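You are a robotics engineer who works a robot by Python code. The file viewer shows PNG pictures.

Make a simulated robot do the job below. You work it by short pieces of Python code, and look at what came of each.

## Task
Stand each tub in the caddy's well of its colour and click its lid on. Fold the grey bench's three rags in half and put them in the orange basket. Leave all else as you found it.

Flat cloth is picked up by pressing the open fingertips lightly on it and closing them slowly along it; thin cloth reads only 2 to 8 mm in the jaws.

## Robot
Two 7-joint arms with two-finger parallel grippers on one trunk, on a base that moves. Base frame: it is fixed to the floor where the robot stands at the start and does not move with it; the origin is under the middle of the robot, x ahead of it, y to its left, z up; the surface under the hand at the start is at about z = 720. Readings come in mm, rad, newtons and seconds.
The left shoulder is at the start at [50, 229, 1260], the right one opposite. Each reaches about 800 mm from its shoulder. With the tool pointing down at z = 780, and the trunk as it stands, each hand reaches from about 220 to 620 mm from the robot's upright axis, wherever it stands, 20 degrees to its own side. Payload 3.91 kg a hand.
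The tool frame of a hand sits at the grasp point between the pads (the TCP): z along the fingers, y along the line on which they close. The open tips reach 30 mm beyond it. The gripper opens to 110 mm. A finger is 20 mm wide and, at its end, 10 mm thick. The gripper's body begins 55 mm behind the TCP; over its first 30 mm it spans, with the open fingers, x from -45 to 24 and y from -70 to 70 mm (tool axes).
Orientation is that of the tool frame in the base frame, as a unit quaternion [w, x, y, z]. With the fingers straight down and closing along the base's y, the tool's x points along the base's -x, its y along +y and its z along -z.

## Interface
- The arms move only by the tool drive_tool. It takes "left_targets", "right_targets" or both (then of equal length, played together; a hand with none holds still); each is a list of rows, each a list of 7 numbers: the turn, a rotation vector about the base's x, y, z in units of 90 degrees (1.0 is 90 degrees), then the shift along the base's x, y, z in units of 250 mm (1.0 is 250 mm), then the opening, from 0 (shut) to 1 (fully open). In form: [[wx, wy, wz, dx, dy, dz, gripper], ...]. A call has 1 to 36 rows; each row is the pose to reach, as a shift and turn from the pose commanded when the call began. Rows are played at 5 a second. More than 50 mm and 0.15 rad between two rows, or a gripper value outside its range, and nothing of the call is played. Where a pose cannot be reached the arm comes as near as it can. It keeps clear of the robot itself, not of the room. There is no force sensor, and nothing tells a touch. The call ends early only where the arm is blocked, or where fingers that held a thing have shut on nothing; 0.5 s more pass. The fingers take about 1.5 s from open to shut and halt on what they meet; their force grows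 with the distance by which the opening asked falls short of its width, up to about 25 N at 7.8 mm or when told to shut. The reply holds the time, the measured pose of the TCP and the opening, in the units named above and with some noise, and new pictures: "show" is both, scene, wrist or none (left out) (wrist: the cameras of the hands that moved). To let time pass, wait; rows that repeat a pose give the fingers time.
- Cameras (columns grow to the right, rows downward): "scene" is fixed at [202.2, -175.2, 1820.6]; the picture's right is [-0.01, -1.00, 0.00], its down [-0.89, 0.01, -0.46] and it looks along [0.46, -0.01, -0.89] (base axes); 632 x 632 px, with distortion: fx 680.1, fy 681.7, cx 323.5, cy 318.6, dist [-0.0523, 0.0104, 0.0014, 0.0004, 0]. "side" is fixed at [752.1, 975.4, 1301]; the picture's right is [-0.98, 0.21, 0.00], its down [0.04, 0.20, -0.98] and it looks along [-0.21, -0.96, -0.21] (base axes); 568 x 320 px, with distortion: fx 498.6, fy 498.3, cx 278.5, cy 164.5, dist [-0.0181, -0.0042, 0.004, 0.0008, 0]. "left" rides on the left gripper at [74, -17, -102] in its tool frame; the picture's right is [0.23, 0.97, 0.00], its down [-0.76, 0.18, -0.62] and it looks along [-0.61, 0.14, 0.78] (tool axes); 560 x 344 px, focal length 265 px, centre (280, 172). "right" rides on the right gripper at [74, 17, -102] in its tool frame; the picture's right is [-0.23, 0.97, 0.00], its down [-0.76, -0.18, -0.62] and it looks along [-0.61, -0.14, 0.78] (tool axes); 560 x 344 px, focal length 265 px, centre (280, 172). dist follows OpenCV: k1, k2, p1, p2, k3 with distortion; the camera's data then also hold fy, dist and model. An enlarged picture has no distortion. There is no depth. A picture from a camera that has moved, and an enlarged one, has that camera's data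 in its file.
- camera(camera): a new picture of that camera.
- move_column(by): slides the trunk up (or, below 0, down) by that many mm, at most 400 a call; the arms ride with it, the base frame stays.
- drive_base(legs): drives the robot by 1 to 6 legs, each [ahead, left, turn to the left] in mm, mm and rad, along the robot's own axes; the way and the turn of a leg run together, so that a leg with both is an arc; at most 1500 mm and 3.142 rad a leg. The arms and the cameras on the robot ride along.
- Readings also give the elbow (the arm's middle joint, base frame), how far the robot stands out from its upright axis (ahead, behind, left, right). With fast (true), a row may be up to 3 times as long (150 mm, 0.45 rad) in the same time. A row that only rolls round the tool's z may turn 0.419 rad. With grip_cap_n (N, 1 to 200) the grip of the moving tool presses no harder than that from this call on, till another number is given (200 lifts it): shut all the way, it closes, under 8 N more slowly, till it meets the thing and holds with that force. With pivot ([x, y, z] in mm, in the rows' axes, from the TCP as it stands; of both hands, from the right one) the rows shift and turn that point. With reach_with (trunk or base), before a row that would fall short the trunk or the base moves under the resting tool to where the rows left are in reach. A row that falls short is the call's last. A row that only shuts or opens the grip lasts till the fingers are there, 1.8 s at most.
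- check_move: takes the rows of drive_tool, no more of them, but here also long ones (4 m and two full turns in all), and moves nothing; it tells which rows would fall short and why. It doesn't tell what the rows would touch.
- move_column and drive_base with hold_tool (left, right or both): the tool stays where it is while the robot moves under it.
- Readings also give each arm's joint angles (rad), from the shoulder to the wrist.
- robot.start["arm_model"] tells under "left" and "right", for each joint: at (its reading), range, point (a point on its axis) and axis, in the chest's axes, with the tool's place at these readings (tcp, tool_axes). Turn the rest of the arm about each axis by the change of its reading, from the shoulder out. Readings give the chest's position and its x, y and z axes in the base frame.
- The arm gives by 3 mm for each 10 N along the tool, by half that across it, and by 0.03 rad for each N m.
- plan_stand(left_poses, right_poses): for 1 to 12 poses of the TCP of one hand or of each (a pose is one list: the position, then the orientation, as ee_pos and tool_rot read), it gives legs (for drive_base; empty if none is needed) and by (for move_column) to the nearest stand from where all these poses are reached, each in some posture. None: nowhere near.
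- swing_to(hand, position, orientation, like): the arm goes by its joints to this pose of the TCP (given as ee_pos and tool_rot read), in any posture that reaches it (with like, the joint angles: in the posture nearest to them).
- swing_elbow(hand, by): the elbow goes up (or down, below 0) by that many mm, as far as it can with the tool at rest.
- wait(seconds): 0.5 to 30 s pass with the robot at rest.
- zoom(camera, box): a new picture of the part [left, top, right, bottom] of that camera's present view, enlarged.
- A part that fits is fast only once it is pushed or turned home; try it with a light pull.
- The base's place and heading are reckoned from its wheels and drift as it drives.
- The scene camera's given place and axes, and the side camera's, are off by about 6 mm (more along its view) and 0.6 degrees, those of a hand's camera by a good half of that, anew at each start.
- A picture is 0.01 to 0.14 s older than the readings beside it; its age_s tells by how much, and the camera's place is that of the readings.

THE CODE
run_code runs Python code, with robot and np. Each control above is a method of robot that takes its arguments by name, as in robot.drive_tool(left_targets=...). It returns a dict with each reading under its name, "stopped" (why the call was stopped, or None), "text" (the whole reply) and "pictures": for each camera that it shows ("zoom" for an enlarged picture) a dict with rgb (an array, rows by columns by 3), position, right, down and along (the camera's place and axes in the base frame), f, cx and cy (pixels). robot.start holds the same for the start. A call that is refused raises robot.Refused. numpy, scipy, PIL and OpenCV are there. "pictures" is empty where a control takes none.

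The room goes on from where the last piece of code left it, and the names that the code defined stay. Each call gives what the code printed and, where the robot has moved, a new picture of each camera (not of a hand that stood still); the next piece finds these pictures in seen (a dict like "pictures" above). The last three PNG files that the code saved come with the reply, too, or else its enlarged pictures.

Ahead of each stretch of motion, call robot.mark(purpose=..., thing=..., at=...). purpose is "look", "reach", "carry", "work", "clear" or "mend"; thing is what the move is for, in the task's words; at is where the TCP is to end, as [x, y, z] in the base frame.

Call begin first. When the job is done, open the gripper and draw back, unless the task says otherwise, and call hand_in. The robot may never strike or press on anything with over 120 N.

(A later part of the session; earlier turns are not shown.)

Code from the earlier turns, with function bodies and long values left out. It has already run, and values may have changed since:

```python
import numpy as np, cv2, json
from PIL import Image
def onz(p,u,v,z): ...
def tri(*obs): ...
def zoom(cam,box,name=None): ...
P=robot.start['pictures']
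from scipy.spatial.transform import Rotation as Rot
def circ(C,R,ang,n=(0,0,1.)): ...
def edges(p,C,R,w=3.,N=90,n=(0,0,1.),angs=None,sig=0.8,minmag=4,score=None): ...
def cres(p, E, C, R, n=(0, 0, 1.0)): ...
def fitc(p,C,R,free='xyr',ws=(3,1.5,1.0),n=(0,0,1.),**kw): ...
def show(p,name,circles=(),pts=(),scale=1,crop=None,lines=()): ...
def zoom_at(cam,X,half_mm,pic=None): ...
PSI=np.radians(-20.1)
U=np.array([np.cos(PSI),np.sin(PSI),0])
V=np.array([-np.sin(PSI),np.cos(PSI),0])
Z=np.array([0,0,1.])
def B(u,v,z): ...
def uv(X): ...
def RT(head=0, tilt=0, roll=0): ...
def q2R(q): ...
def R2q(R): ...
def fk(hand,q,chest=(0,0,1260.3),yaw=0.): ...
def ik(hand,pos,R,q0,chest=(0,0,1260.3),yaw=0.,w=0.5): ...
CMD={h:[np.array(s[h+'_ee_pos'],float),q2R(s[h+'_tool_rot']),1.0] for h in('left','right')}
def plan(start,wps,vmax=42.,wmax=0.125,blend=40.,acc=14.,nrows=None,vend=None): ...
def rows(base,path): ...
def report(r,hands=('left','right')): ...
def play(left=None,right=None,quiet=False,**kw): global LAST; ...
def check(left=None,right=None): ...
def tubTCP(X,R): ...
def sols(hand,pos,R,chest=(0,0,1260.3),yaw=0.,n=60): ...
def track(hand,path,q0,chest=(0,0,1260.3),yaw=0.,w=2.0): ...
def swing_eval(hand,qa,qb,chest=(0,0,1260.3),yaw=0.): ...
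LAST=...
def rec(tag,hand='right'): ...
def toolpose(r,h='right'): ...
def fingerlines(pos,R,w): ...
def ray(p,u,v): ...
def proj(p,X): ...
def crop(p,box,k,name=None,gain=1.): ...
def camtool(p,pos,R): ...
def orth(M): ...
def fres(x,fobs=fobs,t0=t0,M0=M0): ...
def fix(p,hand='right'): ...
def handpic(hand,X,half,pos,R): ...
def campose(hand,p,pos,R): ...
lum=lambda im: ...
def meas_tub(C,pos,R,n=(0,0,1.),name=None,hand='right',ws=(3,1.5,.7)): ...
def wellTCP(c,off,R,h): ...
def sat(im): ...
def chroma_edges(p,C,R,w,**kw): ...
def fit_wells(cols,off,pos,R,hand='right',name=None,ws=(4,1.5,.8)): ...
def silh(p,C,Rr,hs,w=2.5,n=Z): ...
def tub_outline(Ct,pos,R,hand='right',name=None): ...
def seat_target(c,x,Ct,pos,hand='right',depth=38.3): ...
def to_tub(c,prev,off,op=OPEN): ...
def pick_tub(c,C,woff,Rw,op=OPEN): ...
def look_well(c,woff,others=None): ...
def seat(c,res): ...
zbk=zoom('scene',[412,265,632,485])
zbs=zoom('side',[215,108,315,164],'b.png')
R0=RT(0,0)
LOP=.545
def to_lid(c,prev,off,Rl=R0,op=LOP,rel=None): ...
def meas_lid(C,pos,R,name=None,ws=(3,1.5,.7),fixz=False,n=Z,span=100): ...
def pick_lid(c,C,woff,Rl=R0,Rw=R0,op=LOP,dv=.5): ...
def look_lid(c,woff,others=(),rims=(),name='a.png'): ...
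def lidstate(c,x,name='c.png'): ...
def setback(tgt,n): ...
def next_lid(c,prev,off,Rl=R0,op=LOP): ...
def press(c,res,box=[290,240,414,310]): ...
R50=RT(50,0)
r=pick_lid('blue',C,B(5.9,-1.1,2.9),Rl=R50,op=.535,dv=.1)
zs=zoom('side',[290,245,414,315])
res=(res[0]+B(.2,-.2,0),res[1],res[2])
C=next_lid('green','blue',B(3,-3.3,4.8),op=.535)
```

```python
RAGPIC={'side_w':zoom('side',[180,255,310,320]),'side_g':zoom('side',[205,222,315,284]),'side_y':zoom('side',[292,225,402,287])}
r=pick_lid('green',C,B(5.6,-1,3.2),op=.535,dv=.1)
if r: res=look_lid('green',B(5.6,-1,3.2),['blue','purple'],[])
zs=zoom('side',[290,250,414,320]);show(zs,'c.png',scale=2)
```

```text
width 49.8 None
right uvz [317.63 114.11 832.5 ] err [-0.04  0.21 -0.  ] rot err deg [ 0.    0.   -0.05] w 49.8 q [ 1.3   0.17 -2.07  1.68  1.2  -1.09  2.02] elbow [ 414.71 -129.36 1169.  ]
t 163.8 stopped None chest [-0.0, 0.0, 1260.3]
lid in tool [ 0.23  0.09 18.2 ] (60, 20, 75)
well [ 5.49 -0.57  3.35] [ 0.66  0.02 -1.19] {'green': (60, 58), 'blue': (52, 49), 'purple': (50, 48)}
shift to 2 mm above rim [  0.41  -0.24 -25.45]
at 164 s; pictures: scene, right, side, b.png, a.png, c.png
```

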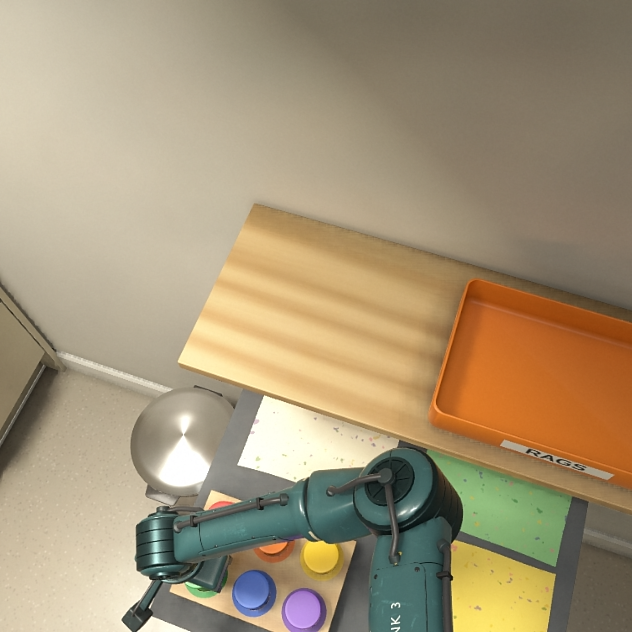

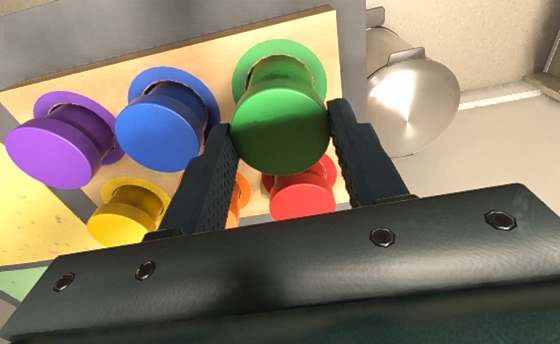

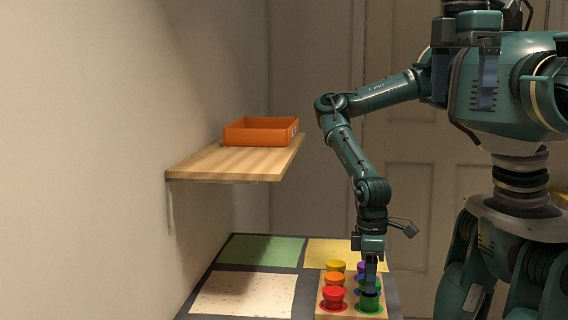

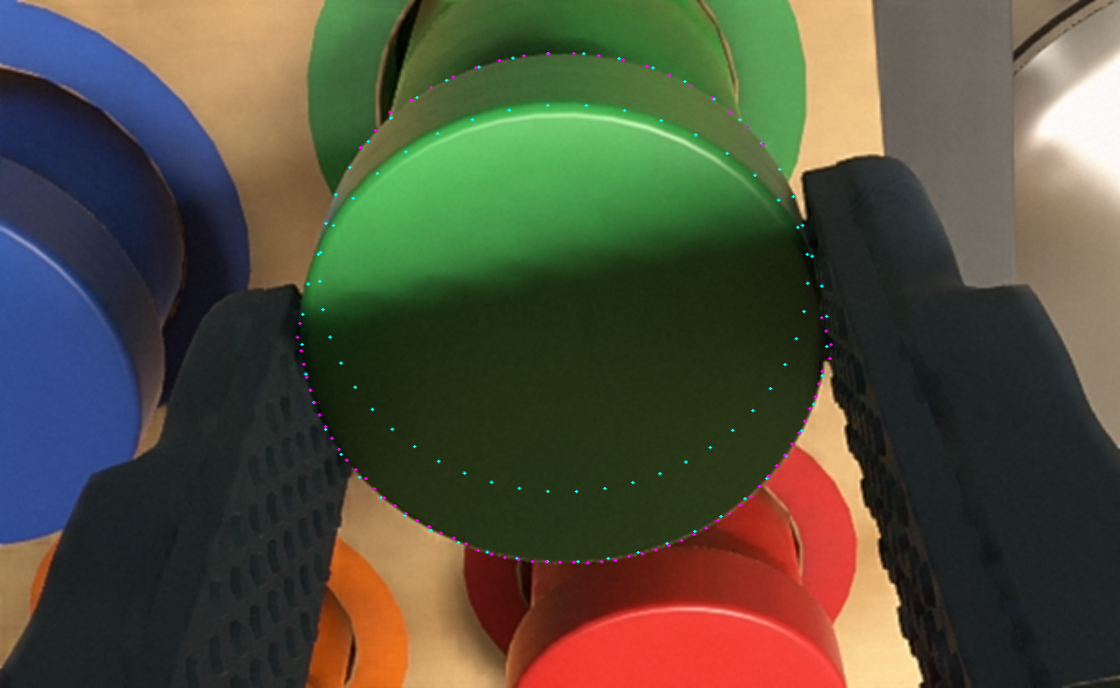

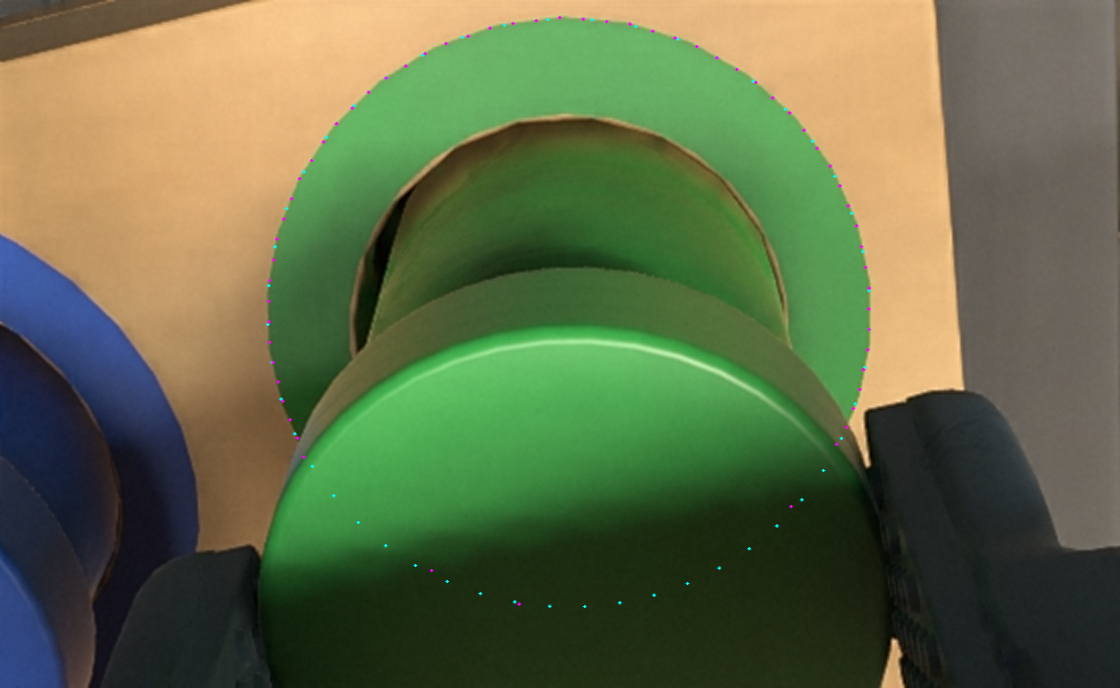

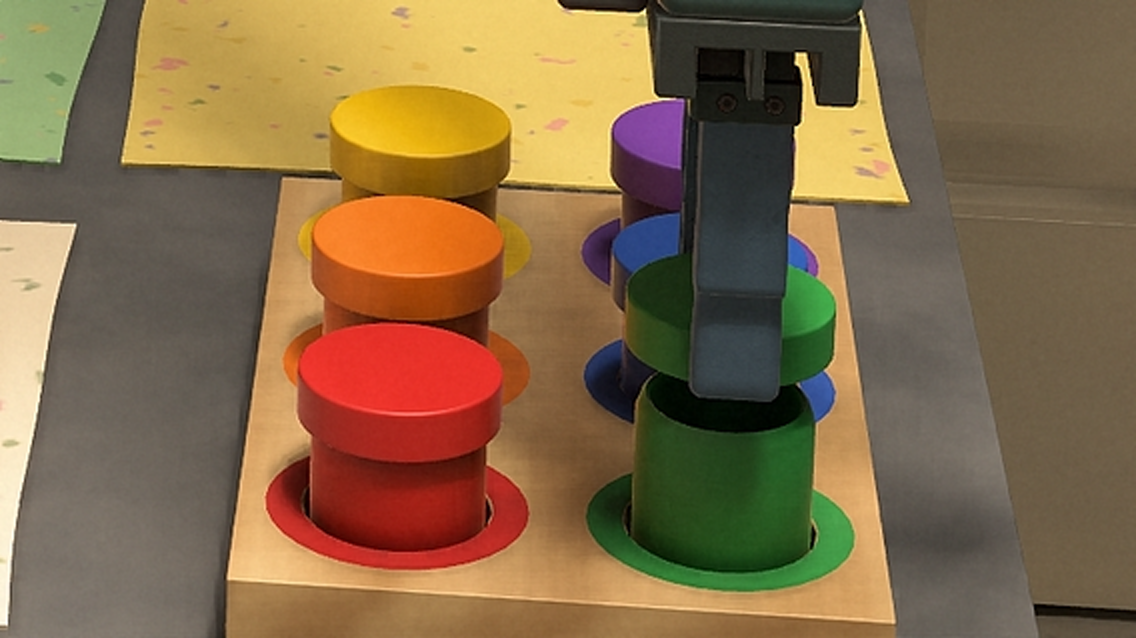

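```python
res=(res[0]+B(.4,-.2,0),res[1],res[2])
print(press('green',res,[290,250,414,320]))
```

```text
right uvz [317.91 114.21 807.3 ] err [-0.3   0.61  7.75] rot err deg [-0.34  0.06 -0.05] w 49.8 q [ 1.24  0.15 -2.08  1.6   1.18 -1.06  2.  ] elbow [ 406.92 -125.82 1151.9 ]
t 165.4 stopped None chest [-1.2, -0.4, 1260.6]
pressed: lid in tool [ 0.12 -0.04 18.59] (60, 20, 74) {'green': (56, 54)} lid top over well [-0.41  1.01 37.94]
True
at 167 s; pictures: scene, right, side, b.png, a.png, c.png
```

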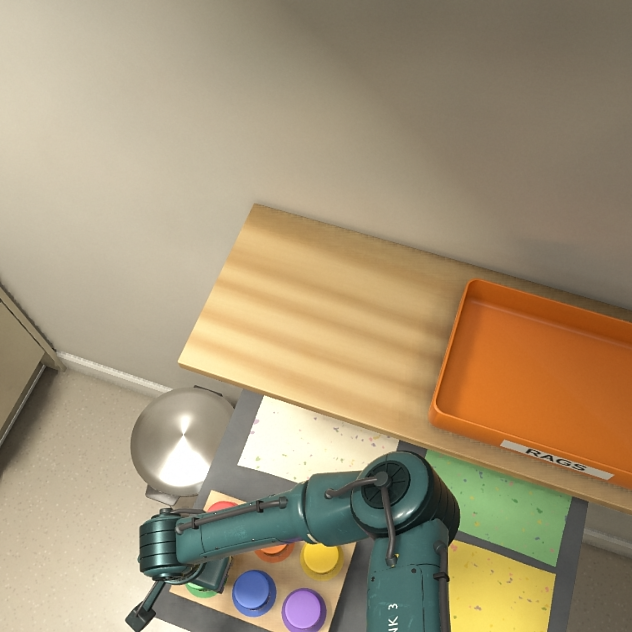

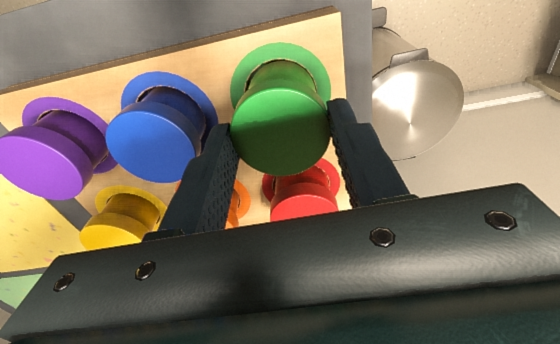

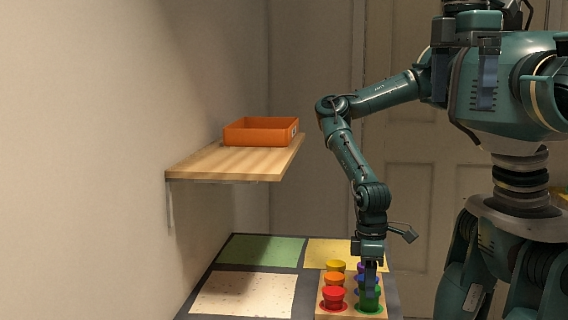

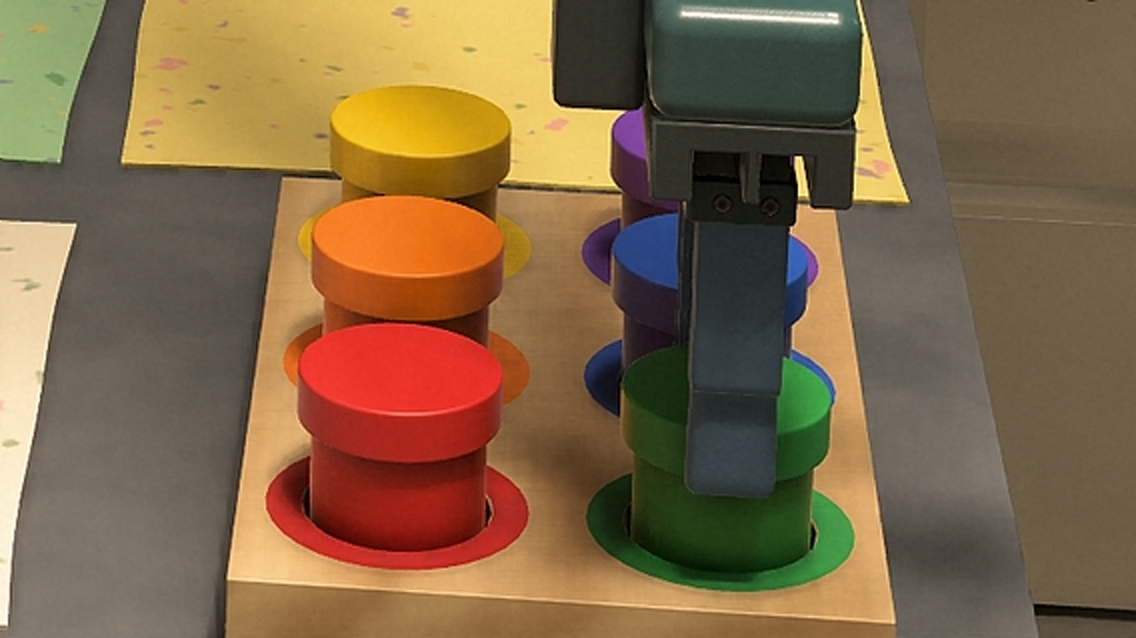

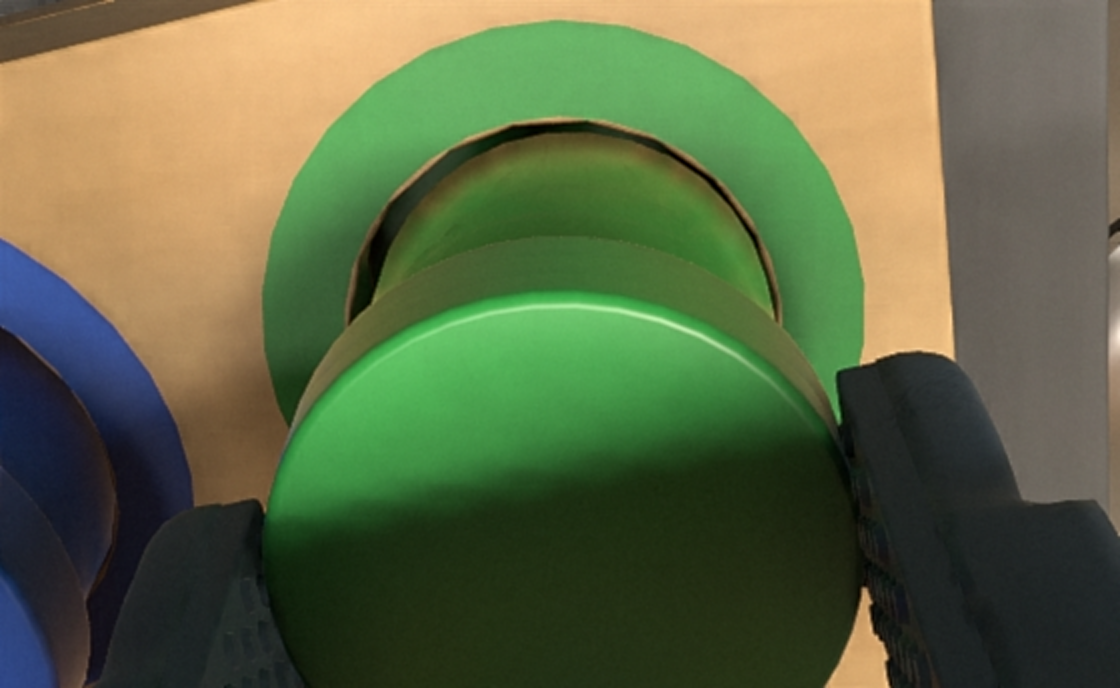

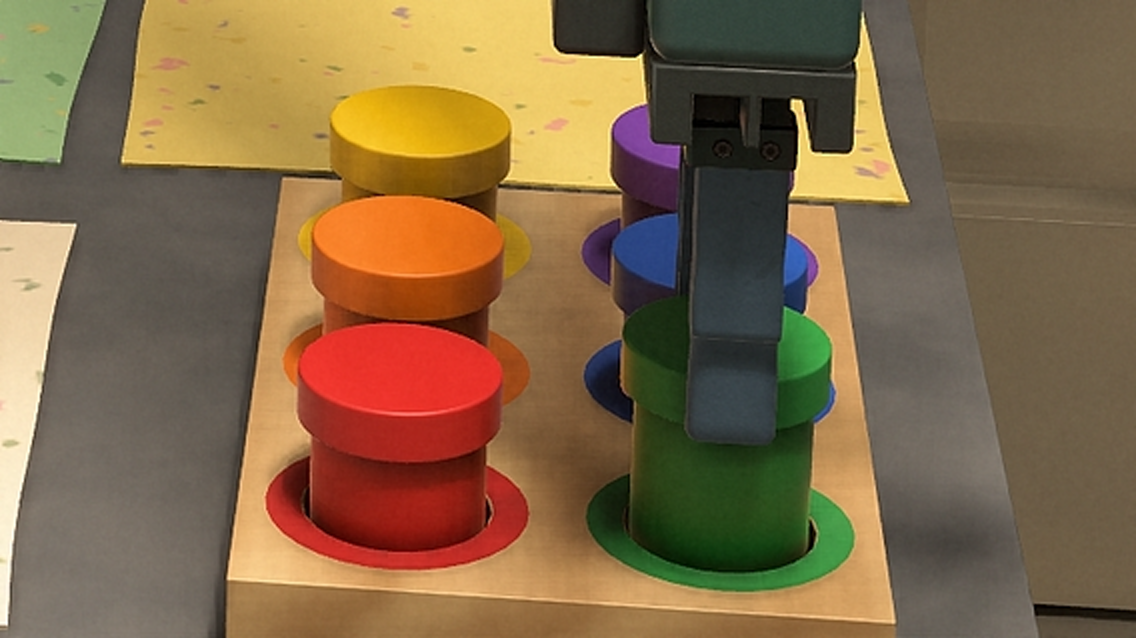

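```python
setback(res[0]+B(0,-.7,0.2),res[1])
p0=CMD['right'][0]
robot.mark(purpose='clear',thing='green lid',at=list(map(float,p0+60*Z)))
r=play(right=[[p0,R0,LOP]],show='none')
im=np.vstack([cv2.resize(RAGPIC[k]['rgb'],None,fx=2,fy=2,interpolation=cv2.INTER_CUBIC) for k in('side_w','side_g')]);Image.fromarray(im).save('a.png')
show(RAGPIC['side_y'],'b.png',scale=2)
zg=zoom('scene',[400,432,600,632],'c.png')
print('basket right corners',uv(onz(zbs,168,49,1119.5)),uv(onz(zbs,470,53,1119.5)))
print('basket far wall outer',uv(onz(zbk,200,42,1119.5)),uv(onz(zbk,630,165,1119.5)),'front wall outer',uv(onz(zbk,90,428,1119.5)),uv(onz(zbk,630,594,1119.5)))
print('shelf back edge',uv(onz(zbk,165,2,1069)),uv(onz(zbk,630,131,1069)),'front',uv(onz(zbk,0,493,1069)))
```

```text
right uvz [317.87 113.45 806.7 ] err [-0.37  0.65 -0.55] rot err deg [-0.11  0.02  0.06] w 59.7 q [ 1.25  0.15 -2.09  1.61  1.18 -1.05  2.  ] elbow [ 408.52 -126.41 1154.1 ]
t 168.0 stopped None chest [0.0, -0.2, 1260.7]
basket right corners [ 695.79 -396.13 1119.5 ] [ 524.16 -399.61 1119.5 ]
basket far wall outer [ 709.01 -137.43 1119.5 ] [ 709.7  -317.31 1119.5 ] front wall outer [ 526.63 -136.78 1119.5 ] [ 529.92 -340.35 1119.5 ]
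shelf back edge [ 757.72 -120.42 1069.  ] [ 760.01 -331.11 1069.  ] front [ 507.79 -112.43 1069.  ]
at 168 s; pictures: scene, right, side, a.png, b.png, c.png
```

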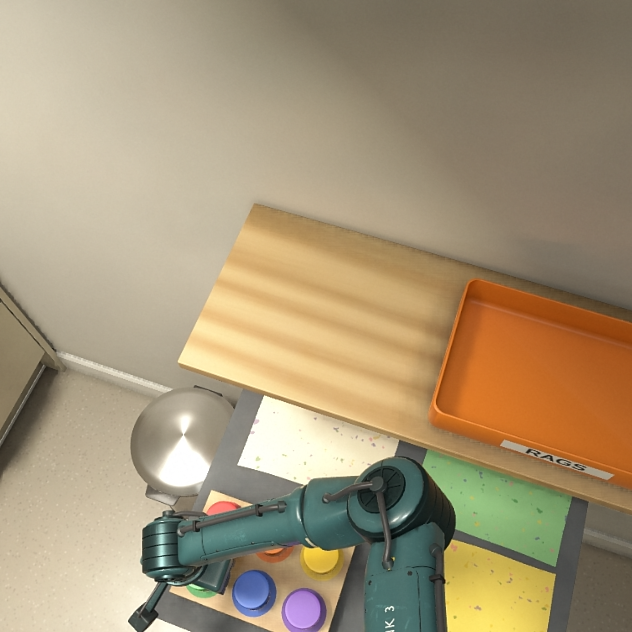

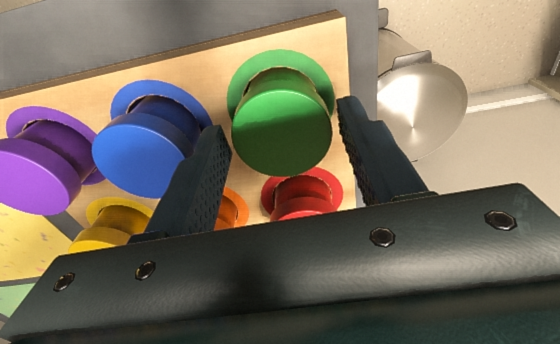

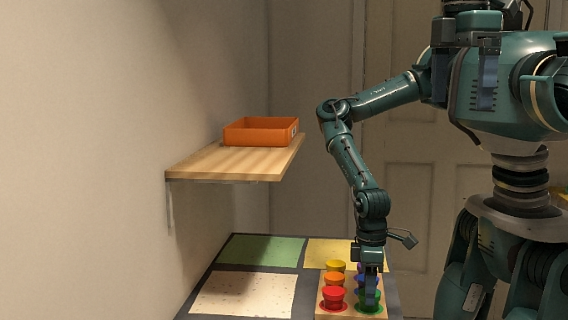

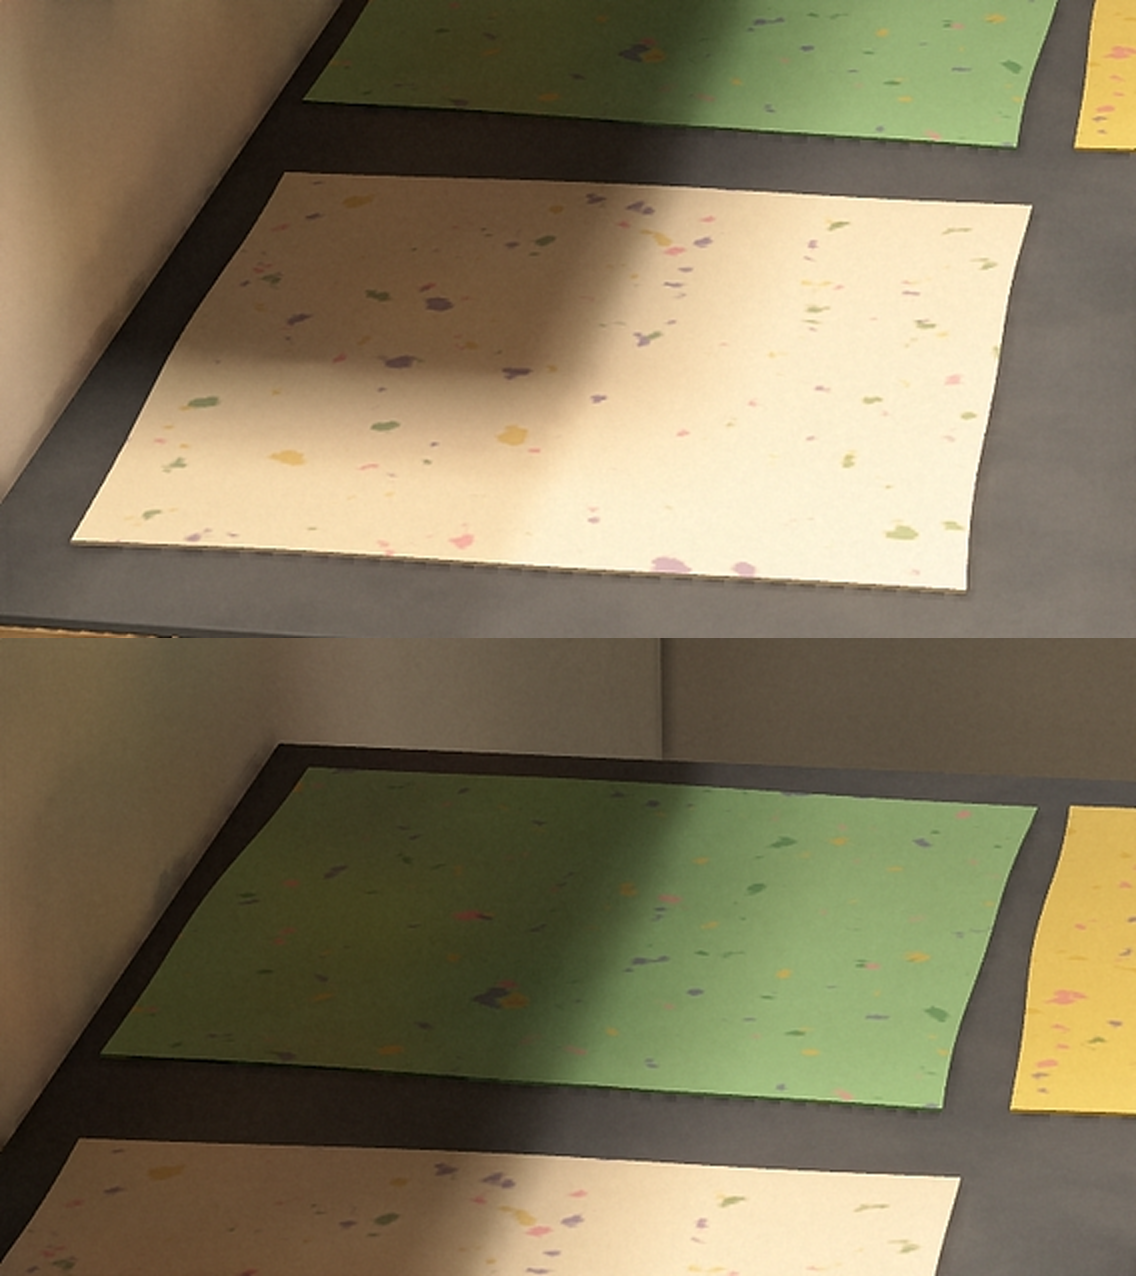

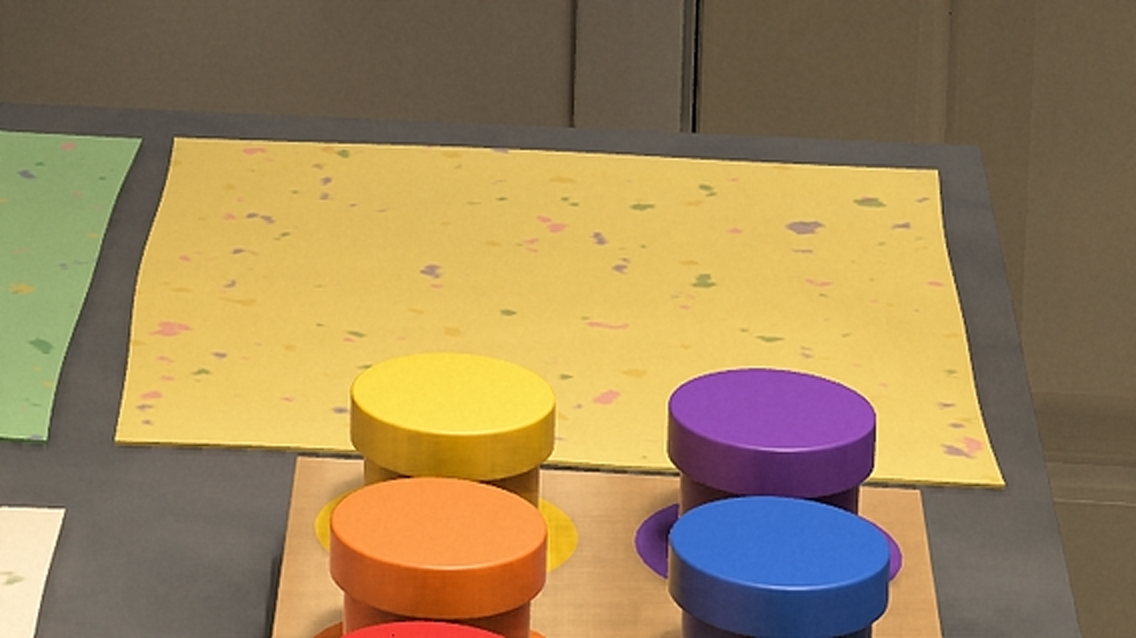

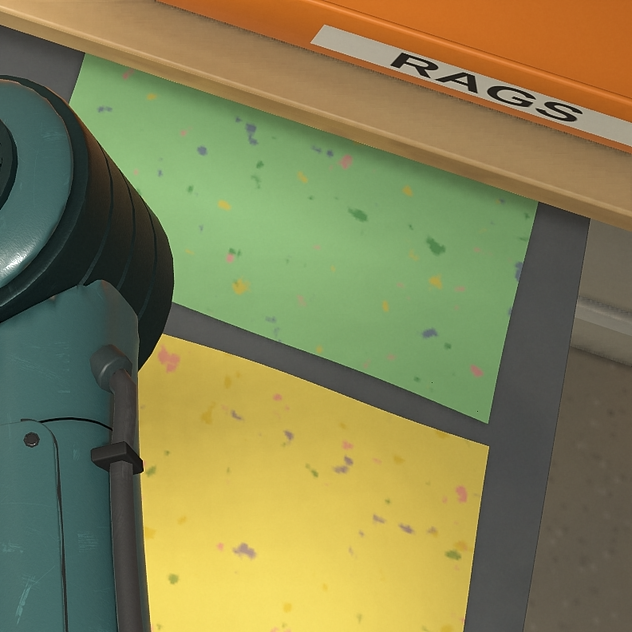

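```python
for nm,pp in(('label l',(256,508)),('label r',(575,608))):
    o_,d_=ray(zbk,*pp);print(nm,uv(o_+d_*((528-o_@U)/(d_@U))))
def RH(hand,tilt=0,yaw=0,out=0):
    sg=1 if hand=='right' else -1
    return Rot.from_rotvec(Z*np.radians(yaw))*Rot.from_rotvec(-V*np.radians(tilt))*RT(90*sg,out)
def boxd(Pn,lo,hi):
    d=np.maximum(np.maximum(np.array(lo)-Pn,Pn-np.array(hi)),0);return np.linalg.norm(d,axis=1)
OBST={'shelf':([507,-480,1048],[760,180,1070]),'tubs':([285,-70,720],[420,141,790]),'wall':([758,-2000,0],[900,2000,3000]),
      'bk_front':([527,-402,1069],[532,-122,1120]),'bk_back':([705,-402,1069],[710,-122,1120]),'bk_l':([527,-127,1069],[710,-122,1120]),'bk_r':([527,-402,1069],[710,-397,1120])}
def body_pts(hand,pos,R,w,joints=None):
    Pn=[];rad=[]
    for sy in(-1,1):
        for x_ in(-10,10):
            for z_ in np.linspace(30,-55,10):
                Pn.append([x_,sy*(w/2+(11 if z_>7 else 16)),z_]);rad.append(0)
    for y_ in np.linspace(-70,70,9):
        for x_ in(-24,24):
            for z_ in(-55,-85,-115): Pn.append([x_,y_,z_]);rad.append(0)
    for z_ in(-55,-90): 
        for y_ in(-18,18): Pn.append([-45,y_,z_]);rad.append(0)
    Pn+=[[82,17 if hand=='right' else -17,-112],[0,0,-140],[0,0,-190]];rad+=[26,45,62]
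    Pn=pos+R.apply(np.array(Pn,float));rad=np.array(rad,float)
    if joints is not None:
        f=np.linspace(0,1,9)[:,None]
        Pn=np.vstack([Pn,joints[5]+f*(joints[3]-joints[5]),joints[3]+f*(joints[1]-joints[3])]);rad=np.r_[rad,np.linspace(42,60,9),np.full(9,58.)]
    return np.stack([Pn@U,Pn@V,Pn[:,2]],1),rad
def clear(hand,path,q0,chest,yaw=PSI,verbose=False):
    o=track(hand,path,q0,chest,yaw);best={}
    for i,((p,R,g),(q,e,m)) in enumerate(zip([a[:3] for a in path],o)):
        J=fk(hand,q,chest,yaw)[2];Pn,rad=body_pts(hand,p,R,g*110,J)
        for k,(lo,hi) in OBST.items():
            d=(boxd(Pn,lo,hi)-rad);j=d.argmin()
            if k not in best or d[j]<best[k][0]: best[k]=(round(d[j]),i,int(j))
        if verbose: print(i,uv(p).round(),q,uv(J[3]).round())
    return {k:v for k,v in best.items() if v[0]<60},round(max(a[1] for a in o),1),np.min([a[2] for a in o],0),o[-1][0],uv(J[3]).round()
qn=[1.0,.5,-1.7,1.8,1.1,-1.2,0.]
for u0,zs_ in((20,1260),(20,1100),(20,1040),(20,1000),(50,1080)):
    v0=14;ch=B(u0,v0,zs_)
    for hand,dv in(('right',-95),('left',95)):
        v_=v0+dv
        st=[B(u0+340,v_,900),RH(hand,0),.55]
        q,e=ik(hand,st[0],st[1],qn,ch,PSI)
        pin=plan(st,[[B(445,v_,870),RH(hand,35),.55,20],[B(505,v_,815),RH(hand,32),.55,20],[B(565,v_,795),RH(hand,15),.55,20],[B(612,v_,785),RH(hand,0),.55,10],[B(612,v_,753),RH(hand,0),.55]])
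        a=clear(hand,pin,q,ch);print(u0,zs_,hand,'in',a)
        pout=plan([B(612,v_,753),RH(hand,0),0],[[B(610,v_,780),RH(hand,5),0,10],[B(592,v_,845),RH(hand,42),0,20],[B(530,v_,915),RH(hand,45),0,20],[B(450,v_,960),RH(hand,35),0,20],[B(420,v_,1020),RH(hand,25),0]])
        print('      out',clear(hand,pout,a[3],ch))
```

```text
label l [ 528.   -208.23 1089.45]
label r [ 528.   -330.45 1093.41]
20 1260 right in ({'shelf': (-27, 12, 104), 'tubs': (31, 6, 21), 'bk_front': (3, 12, 104), 'bk_l': (3, 12, 104)}, np.float64(23.9), array([1.8 , 0.25, 0.72, 0.1 , 1.53, 0.62, 1.75]), array([ 1.02, -0.14, -1.46,  0.13,  1.29, -0.99, -1.25]), array([ 331., -151., 1103.]))
      out ({'shelf': (-21, 1, 104), 'bk_front': (9, 1, 104), 'bk_l': (9, 1, 104)}, np.float64(16.7), array([1.81, 0.25, 0.97, 0.1 , 1.59, 0.32, 1.76]), array([ 1.16,  0.62, -1.4 ,  2.21,  0.82, -1.68, -0.08]), array([ 314., -379., 1158.]))
20 1260 left in ({'shelf': (-27, 12, 104), 'tubs': (31, 6, 1)}, np.float64(23.9), array([1.8 , 0.25, 0.72, 0.1 , 1.52, 0.62, 1.75]), array([ 1.02, -0.14, -1.49,  0.13,  1.32, -0.98, -1.25]), array([ 330.,  179., 1103.]))
      out ({'shelf': (-21, 1, 104)}, np.float64(16.7), array([1.77, 0.25, 0.93, 0.1 , 1.55, 0.34, 1.76]), array([ 1.19,  0.62, -1.44,  2.21,  0.83, -1.66, -0.06]), array([ 316.,  408., 1165.]))
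20 1100 right in ({'shelf': (2, 12, 105), 'tubs': (31, 6, 21), 'bk_front': (29, 12, 104), 'bk_l': (31, 12, 104)}, np.float64(0.0), array([1.52, 0.55, 0.86, 0.29, 1.4 , 0.36, 2.07]), array([ 1.28,  0.15, -1.54,  0.77,  1.37, -1.36, -0.93]), array([ 367., -241., 1011.]))
      out ({'shelf': (-2, 4, 100), 'bk_front': (30, 4, 100), 'bk_l': (30, 4, 100)}, np.float64(0.0), array([1.27, 0.58, 0.95, 0.28, 1.48, 0.26, 2.12]), array([ 1.7 ,  0.61, -1.36,  2.19,  1.38, -1.74, -0.03]), array([ 333., -377., 1137.]))
20 1100 left in ({'shelf': (4, 12, 105), 'tubs': (31, 6, 1)}, np.float64(0.0), array([1.52, 0.55, 0.86, 0.29, 1.4 , 0.36, 2.07]), array([ 1.28,  0.15, -1.54,  0.77,  1.37, -1.36, -0.93]), array([ 366.,  269., 1011.]))
      out ({'shelf': (-2, 4, 100)}, np.float64(0.0), array([1.27, 0.58, 0.95, 0.28, 1.48, 0.26, 2.12]), array([ 1.7 ,  0.61, -1.36,  2.19,  1.38, -1.74, -0.03]), array([ 333.,  405., 1137.]))
20 1040 right in ({'shelf': (7, 10, 100), 'tubs': (31, 6, 21), 'bk_front': (37, 10, 100), 'bk_l': (37, 10, 100)}, np.float64(0.0), array([1.38, 0.6 , 0.91, 0.26, 1.22, 0.29, 2.13]), array([ 1.38,  0.2 , -1.54,  0.9 ,  1.42, -1.45, -0.87]), array([ 372., -258.,  982.]))
      out ({'shelf': (-2, 4, 100), 'bk_front': (30, 4, 100), 'bk_l': (30, 4, 100)}, np.float64(0.0), array([1.09, 0.63, 0.97, 0.32, 1.31, 0.25, 2.17]), array([ 1.88,  0.6 , -1.35,  2.1 ,  1.55, -1.75, -0.08]), array([ 323., -374., 1125.]))
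20 1040 left in ({'shelf': (7, 10, 100), 'tubs': (31, 6, 1)}, np.float64(0.0), array([1.38, 0.6 , 0.91, 0.26, 1.22, 0.29, 2.13]), array([ 1.38,  0.2 , -1.54,  0.9 ,  1.43, -1.45, -0.87]), array([372., 286., 982.]))
      out ({'shelf': (-2, 4, 100)}, np.float64(0.0), array([1.09, 0.63, 0.97, 0.32, 1.31, 0.25, 2.17]), array([ 1.88,  0.6 , -1.35,  2.1 ,  1.55, -1.75, -0.08]), array([ 323.,  402., 1125.]))
20 1000 right in ({'shelf': (7, 10, 100), 'tubs': (31, 6, 21), 'bk_front': (37, 10, 100), 'bk_l': (37, 10, 100)}, np.float64(0.0), array([1.28, 0.63, 0.94, 0.27, 1.11, 0.24, 2.15]), array([ 1.45,  0.22, -1.54,  0.95,  1.47, -1.51, -0.85]), array([ 375., -264.,  964.]))
      out ({'shelf': (-2, 4, 100), 'bk_front': (30, 4, 100), 'bk_l': (30, 4, 100)}, np.float64(0.0), array([0.97, 0.65, 0.98, 0.37, 1.21, 0.24, 2.19]), array([ 2.  ,  0.59, -1.35,  2.02,  1.65, -1.76, -0.13]), array([ 313., -370., 1115.]))
20 1000 left in ({'shelf': (7, 10, 100), 'tubs': (31, 6, 1)}, np.float64(0.0), array([1.28, 0.63, 0.94, 0.27, 1.11, 0.24, 2.15]), array([ 1.45,  0.22, -1.54,  0.95,  1.47, -1.51, -0.85]), array([375., 292., 964.]))
      out ({'shelf': (-2, 4, 100)}, np.float64(0.0), array([0.97, 0.65, 0.98, 0.37, 1.21, 0.24, 2.19]), array([ 2.  ,  0.59, -1.35,  2.02,  1.65, -1.76, -0.13]), array([ 313.,  398., 1115.]))
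50 1080 right in ({'shelf': (4, 12, 105), 'tubs': (31, 6, 21), 'bk_front': (29, 12, 105), 'bk_l': (36, 11, 103)}, np.float64(0.0), array([1.48, 0.67, 0.86, 0.19, 1.34, 0.34, 2.23]), array([ 1.3 ,  0.27, -1.56,  1.06,  1.38, -1.39, -0.77]), array([ 393., -279., 1000.]))
      out ({'shelf': (-2, 4, 100), 'bk_front': (30, 4, 100), 'bk_l': (30, 4, 100)}, np.float64(0.0), array([1.18, 0.7 , 0.94, 0.19, 1.37, 0.24, 2.27]), array([ 1.79,  0.61, -1.35,  2.26,  1.49, -1.75,  0.05]), array([ 358., -377., 1142.]))
50 1080 left in ({'shelf': (7, 10, 100), 'tubs': (31, 6, 1)}, np.float64(0.0), array([1.48, 0.67, 0.86, 0.19, 1.34, 0.34, 2.23]), array([ 1.31,  0.27, -1.56,  1.06,  1.38, -1.39, -0.77]), array([ 393.,  307., 1000.]))
      out ({'shelf': (-2, 4, 100)}, np.float64(0.0), array([1.17, 0.7 , 0.94, 0.19, 1.37, 0.24, 2.27]), array([ 1.79,  0.61, -1.35,  2.26,  1.49, -1.75,  0.05]), array([ 358.,  405., 1142.]))
at 168 s; pictures: none, as the robot has not moved
```

```python
pr=P['right']
show(pr,'a.png',scale=2)
for pp in((160,68),(100,66),(55,60),(35,30),(20,5)): print(pp,uv(onz(pr,*pp,0)))
for pp in((268,60),(269,200),(360,100)):
    o_,d_=ray(P['side'],*pp);print('corner line at u=758',uv(o_+d_*((758-o_@U)/(d_@U))))
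zw=zoom('side',[240,80,460,320])
pos,R=toolpose(LAST);J=fk('right',LAST['right_joint angles'])[2]
th=np.linspace(0,2*np.pi,40)
show(zw,'b.png',scale=2,lines=[J[[1,3,5]],np.vstack([J[5],pos]),J[5]+62*(np.outer(np.cos(th),U)+np.outer(np.sin(th),Z)),J[3]+60*(np.outer(np.cos(th),U)+np.outer(np.sin(th),Z))])
zsf=zoom('side',[150,150,300,235]);show(zsf,'c.png',scale=2,lines=[[B(507,180,1069),B(507,180,1048),B(758,180,1048),B(758,180,1069)]])
```

```text
(160, 68) [ 757.57 -726.89    0.  ]
(100, 66) [  786.02 -1039.15     0.  ]
(55, 60) [  783.28 -1262.44     0.  ]
(35, 30) [  647.49 -1303.33     0.  ]
(20, 5) [  545.81 -1326.       0.  ]
corner line at u=758 [  758.   -1293.09  1294.81]
corner line at u=758 [  758.   -1309.18   575.63]
corner line at u=758 [  758.   15708.74  2462.93]
at 168 s; pictures: a.png, b.png, c.png
```

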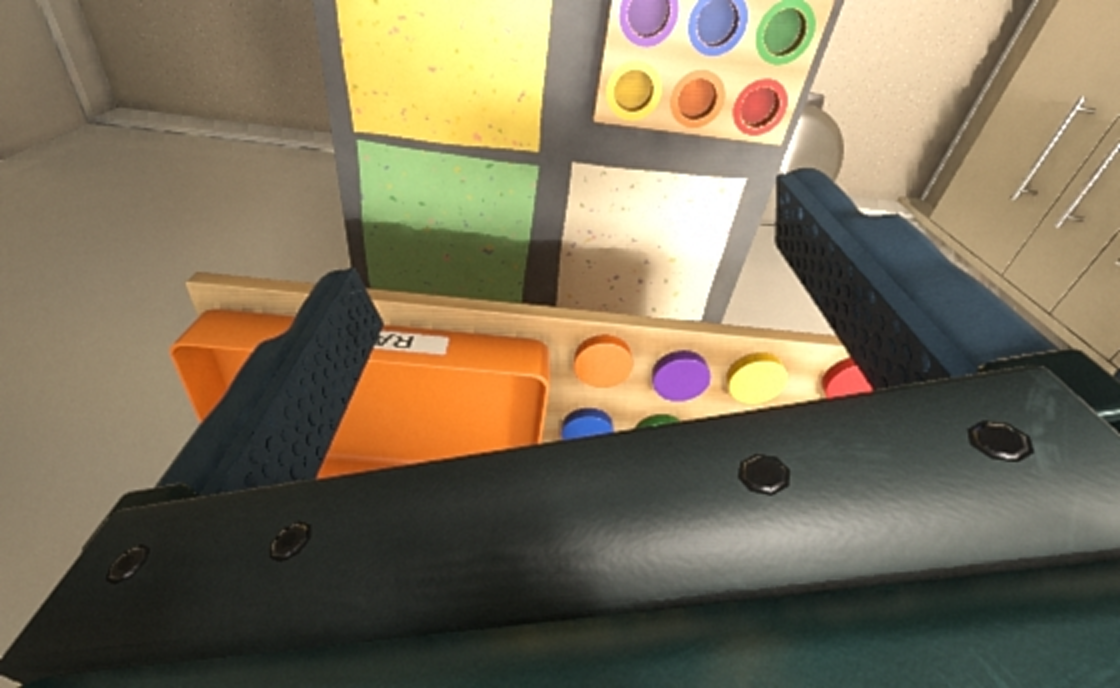

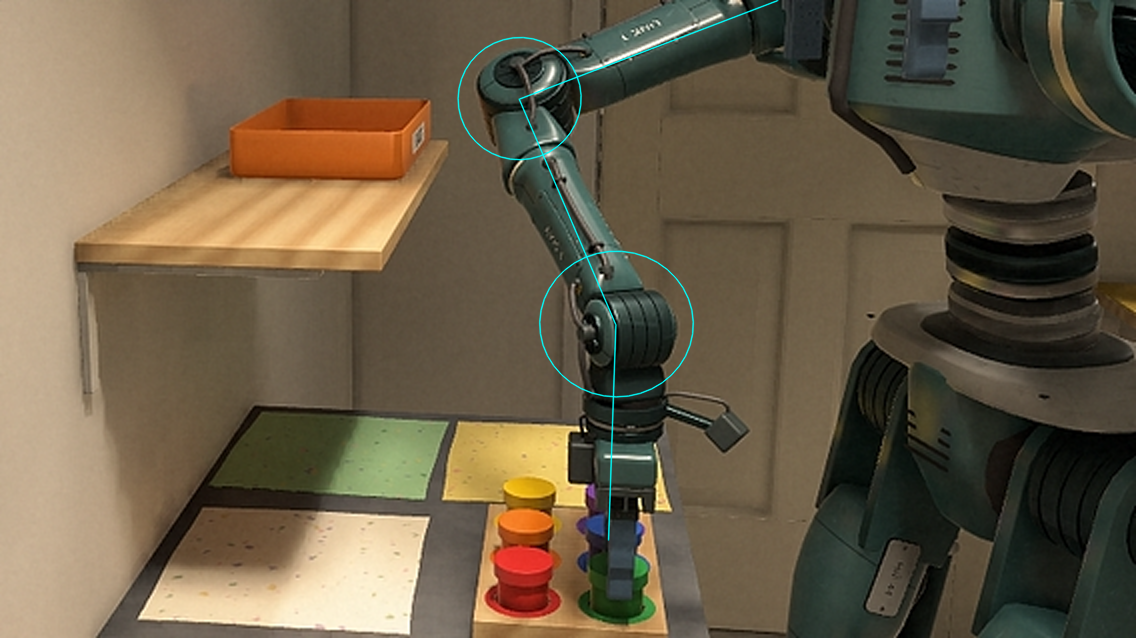

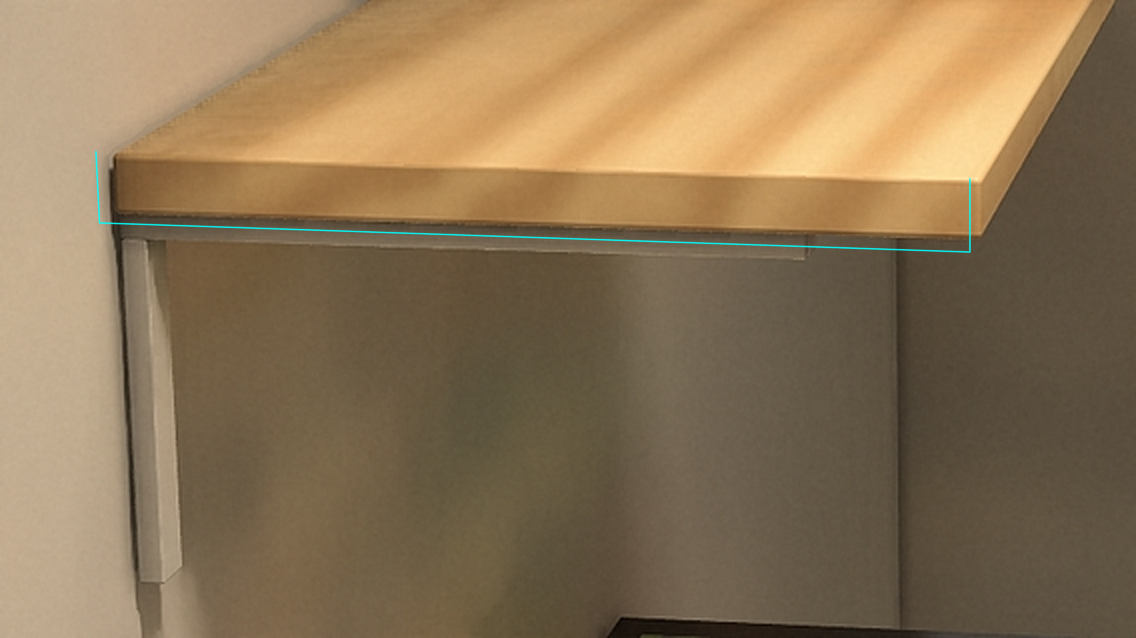

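```python
ROP=.55
bx,by,bh=LAST['robot x, y, heading'];print(bx,by,bh)
yawd=np.degrees(bh-PSI)
pr_=plan(CMD['right'],[[p0+40*Z,R0,ROP,15],[np.array([344,-95,880.]),RH('right',0,yawd),ROP]])
pl_=plan(CMD['left'],[[np.array([350,190,1000.]),RH('left',0,yawd+25),.7,120],[np.array([344,95,880.]),RH('left',0,yawd),ROP]],nrows=len(pr_))
print(len(pr_),len(pl_),check(left=pl_,right=pr_))
D=B(20,-272,0)[:2]-np.array([bx,by]);th=PSI-bh
def leg(D,bh,th):
    c,s_=np.cos(-bh-th/2),np.sin(-bh-th/2);d=np.array([c*D[0]-s_*D[1],s_*D[0]+c*D[1]])/(np.sinc(th/2/np.pi))
    return [float(d[0]),float(d[1]),float(th)]
print(leg(D,bh,th))
```

```text
0.7 -2.8 0.001
20 20 every row is in reach
[-29.235684616976993, -270.0577186093749, -0.3518111796508603]
at 168 s; pictures: scene, side
```

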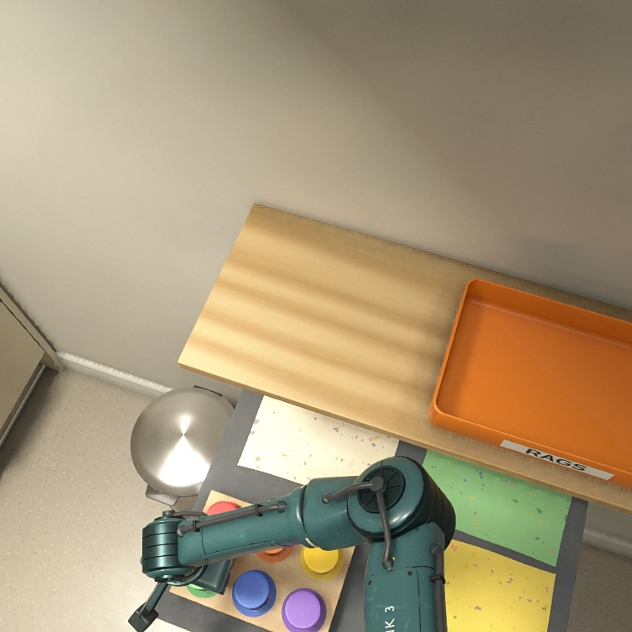

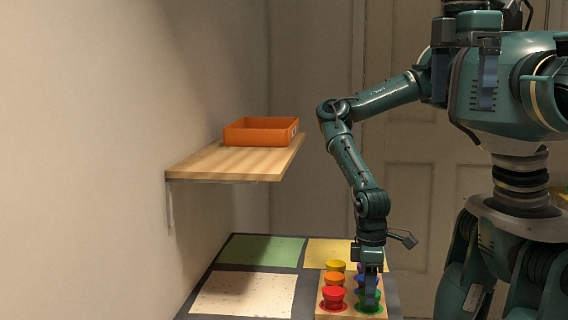

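```python
robot.mark(purpose='reach',thing='yellow rag',at=list(map(float,B(364,-369,753))))
r=play(left=pl_,right=pr_,show='none')
def resync(r):
    global LAST
    LAST=r
    for h in('left','right'): CMD[h]=[np.array(r[h+'_ee_pos'],float),q2R(r[h+'_tool_rot']),CMD[h][2]]
    x_,y_,h_=r['robot x, y, heading'];print('base uv',uv([x_,y_,0]),'heading vs bench',np.degrees(h_-PSI),'stands out',r['stands out'],'stopped',r['stopped'])
if not r['stopped']:
    r=robot.drive_base(legs=[leg(D,bh,th)]);resync(r);report(r)
```

```text
left uvz [290.74 207.66 880.  ] err [0.4 0.1 0. ] rot err deg [-0.08 -0.08  0.1 ] w 59.4 q [ 1.4   0.51 -2.04  1.95  1.19 -1.13 -0.  ] elbow [ 179.14  453.27 1204.  ]
right uvz [355.76  29.13 879.8 ] err [ 0.1  0.1 -0.2] rot err deg [ 0.   -0.16 -0.06] w 59.7 q [ 1.54  0.42 -2.21  1.95  1.26 -0.98  0.06] elbow [ 435.88 -204.67 1241.  ]
t 172.6 stopped None chest [0.0, -0.2, 1260.7]
base uv [  14.84 -267.81    0.  ] heading vs bench -0.12541016811805597 stands out [400.0, 300.0, 430.0, 410.0] stopped None
left uvz [ 362.8  -175.19  880.1 ] err [0. 0. 0.] rot err deg [0. 0. 0.] w 59.4 q [ 1.4   0.51 -2.04  1.95  1.19 -1.13 -0.  ] elbow [ 343.56   93.89 1204.1 ]
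right uvz [ 361.58 -365.07  879.9 ] err [0. 0. 0.] rot err deg [0. 0. 0.] w 59.7 q [ 1.54  0.42 -2.21  1.95  1.26 -0.98  0.06] elbow [ 355.13 -612.24 1241.1 ]
t 175.7 stopped None chest [-75.2, -258.1, 1260.5]
at 176 s; pictures: scene, right, left, side
```

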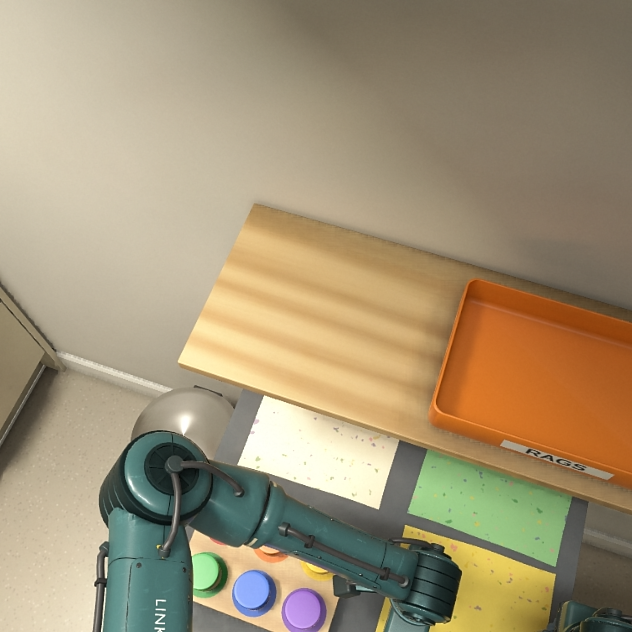

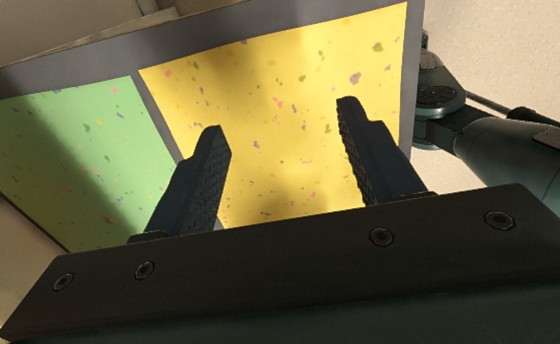

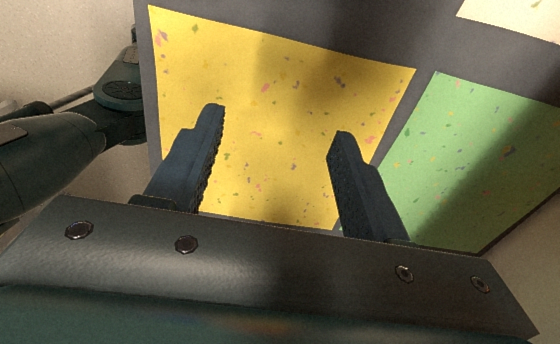

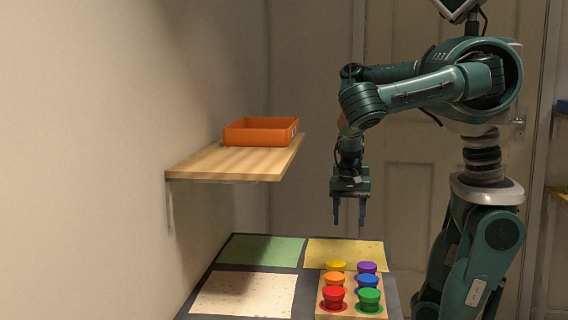

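```python
pl1=seen['left'];pl0=P['left']
A=np.hstack([crop(pl0,(135,80,205,150),8),crop(pl0,(350,125,420,195),8)])
Bq=np.hstack([crop(pl1,(180,90,250,160),8),crop(pl1,(310,115,380,185),8)])
Image.fromarray(np.vstack([A,Bq])).save('a.png')
tl0,Ml0=camtool(pl1,*toolpose(LAST,'left'));Ml0=orth(Ml0);print(tl0)
```

```text
[  74.04  -17.01 -101.01]
at 176 s; pictures: a.png
```

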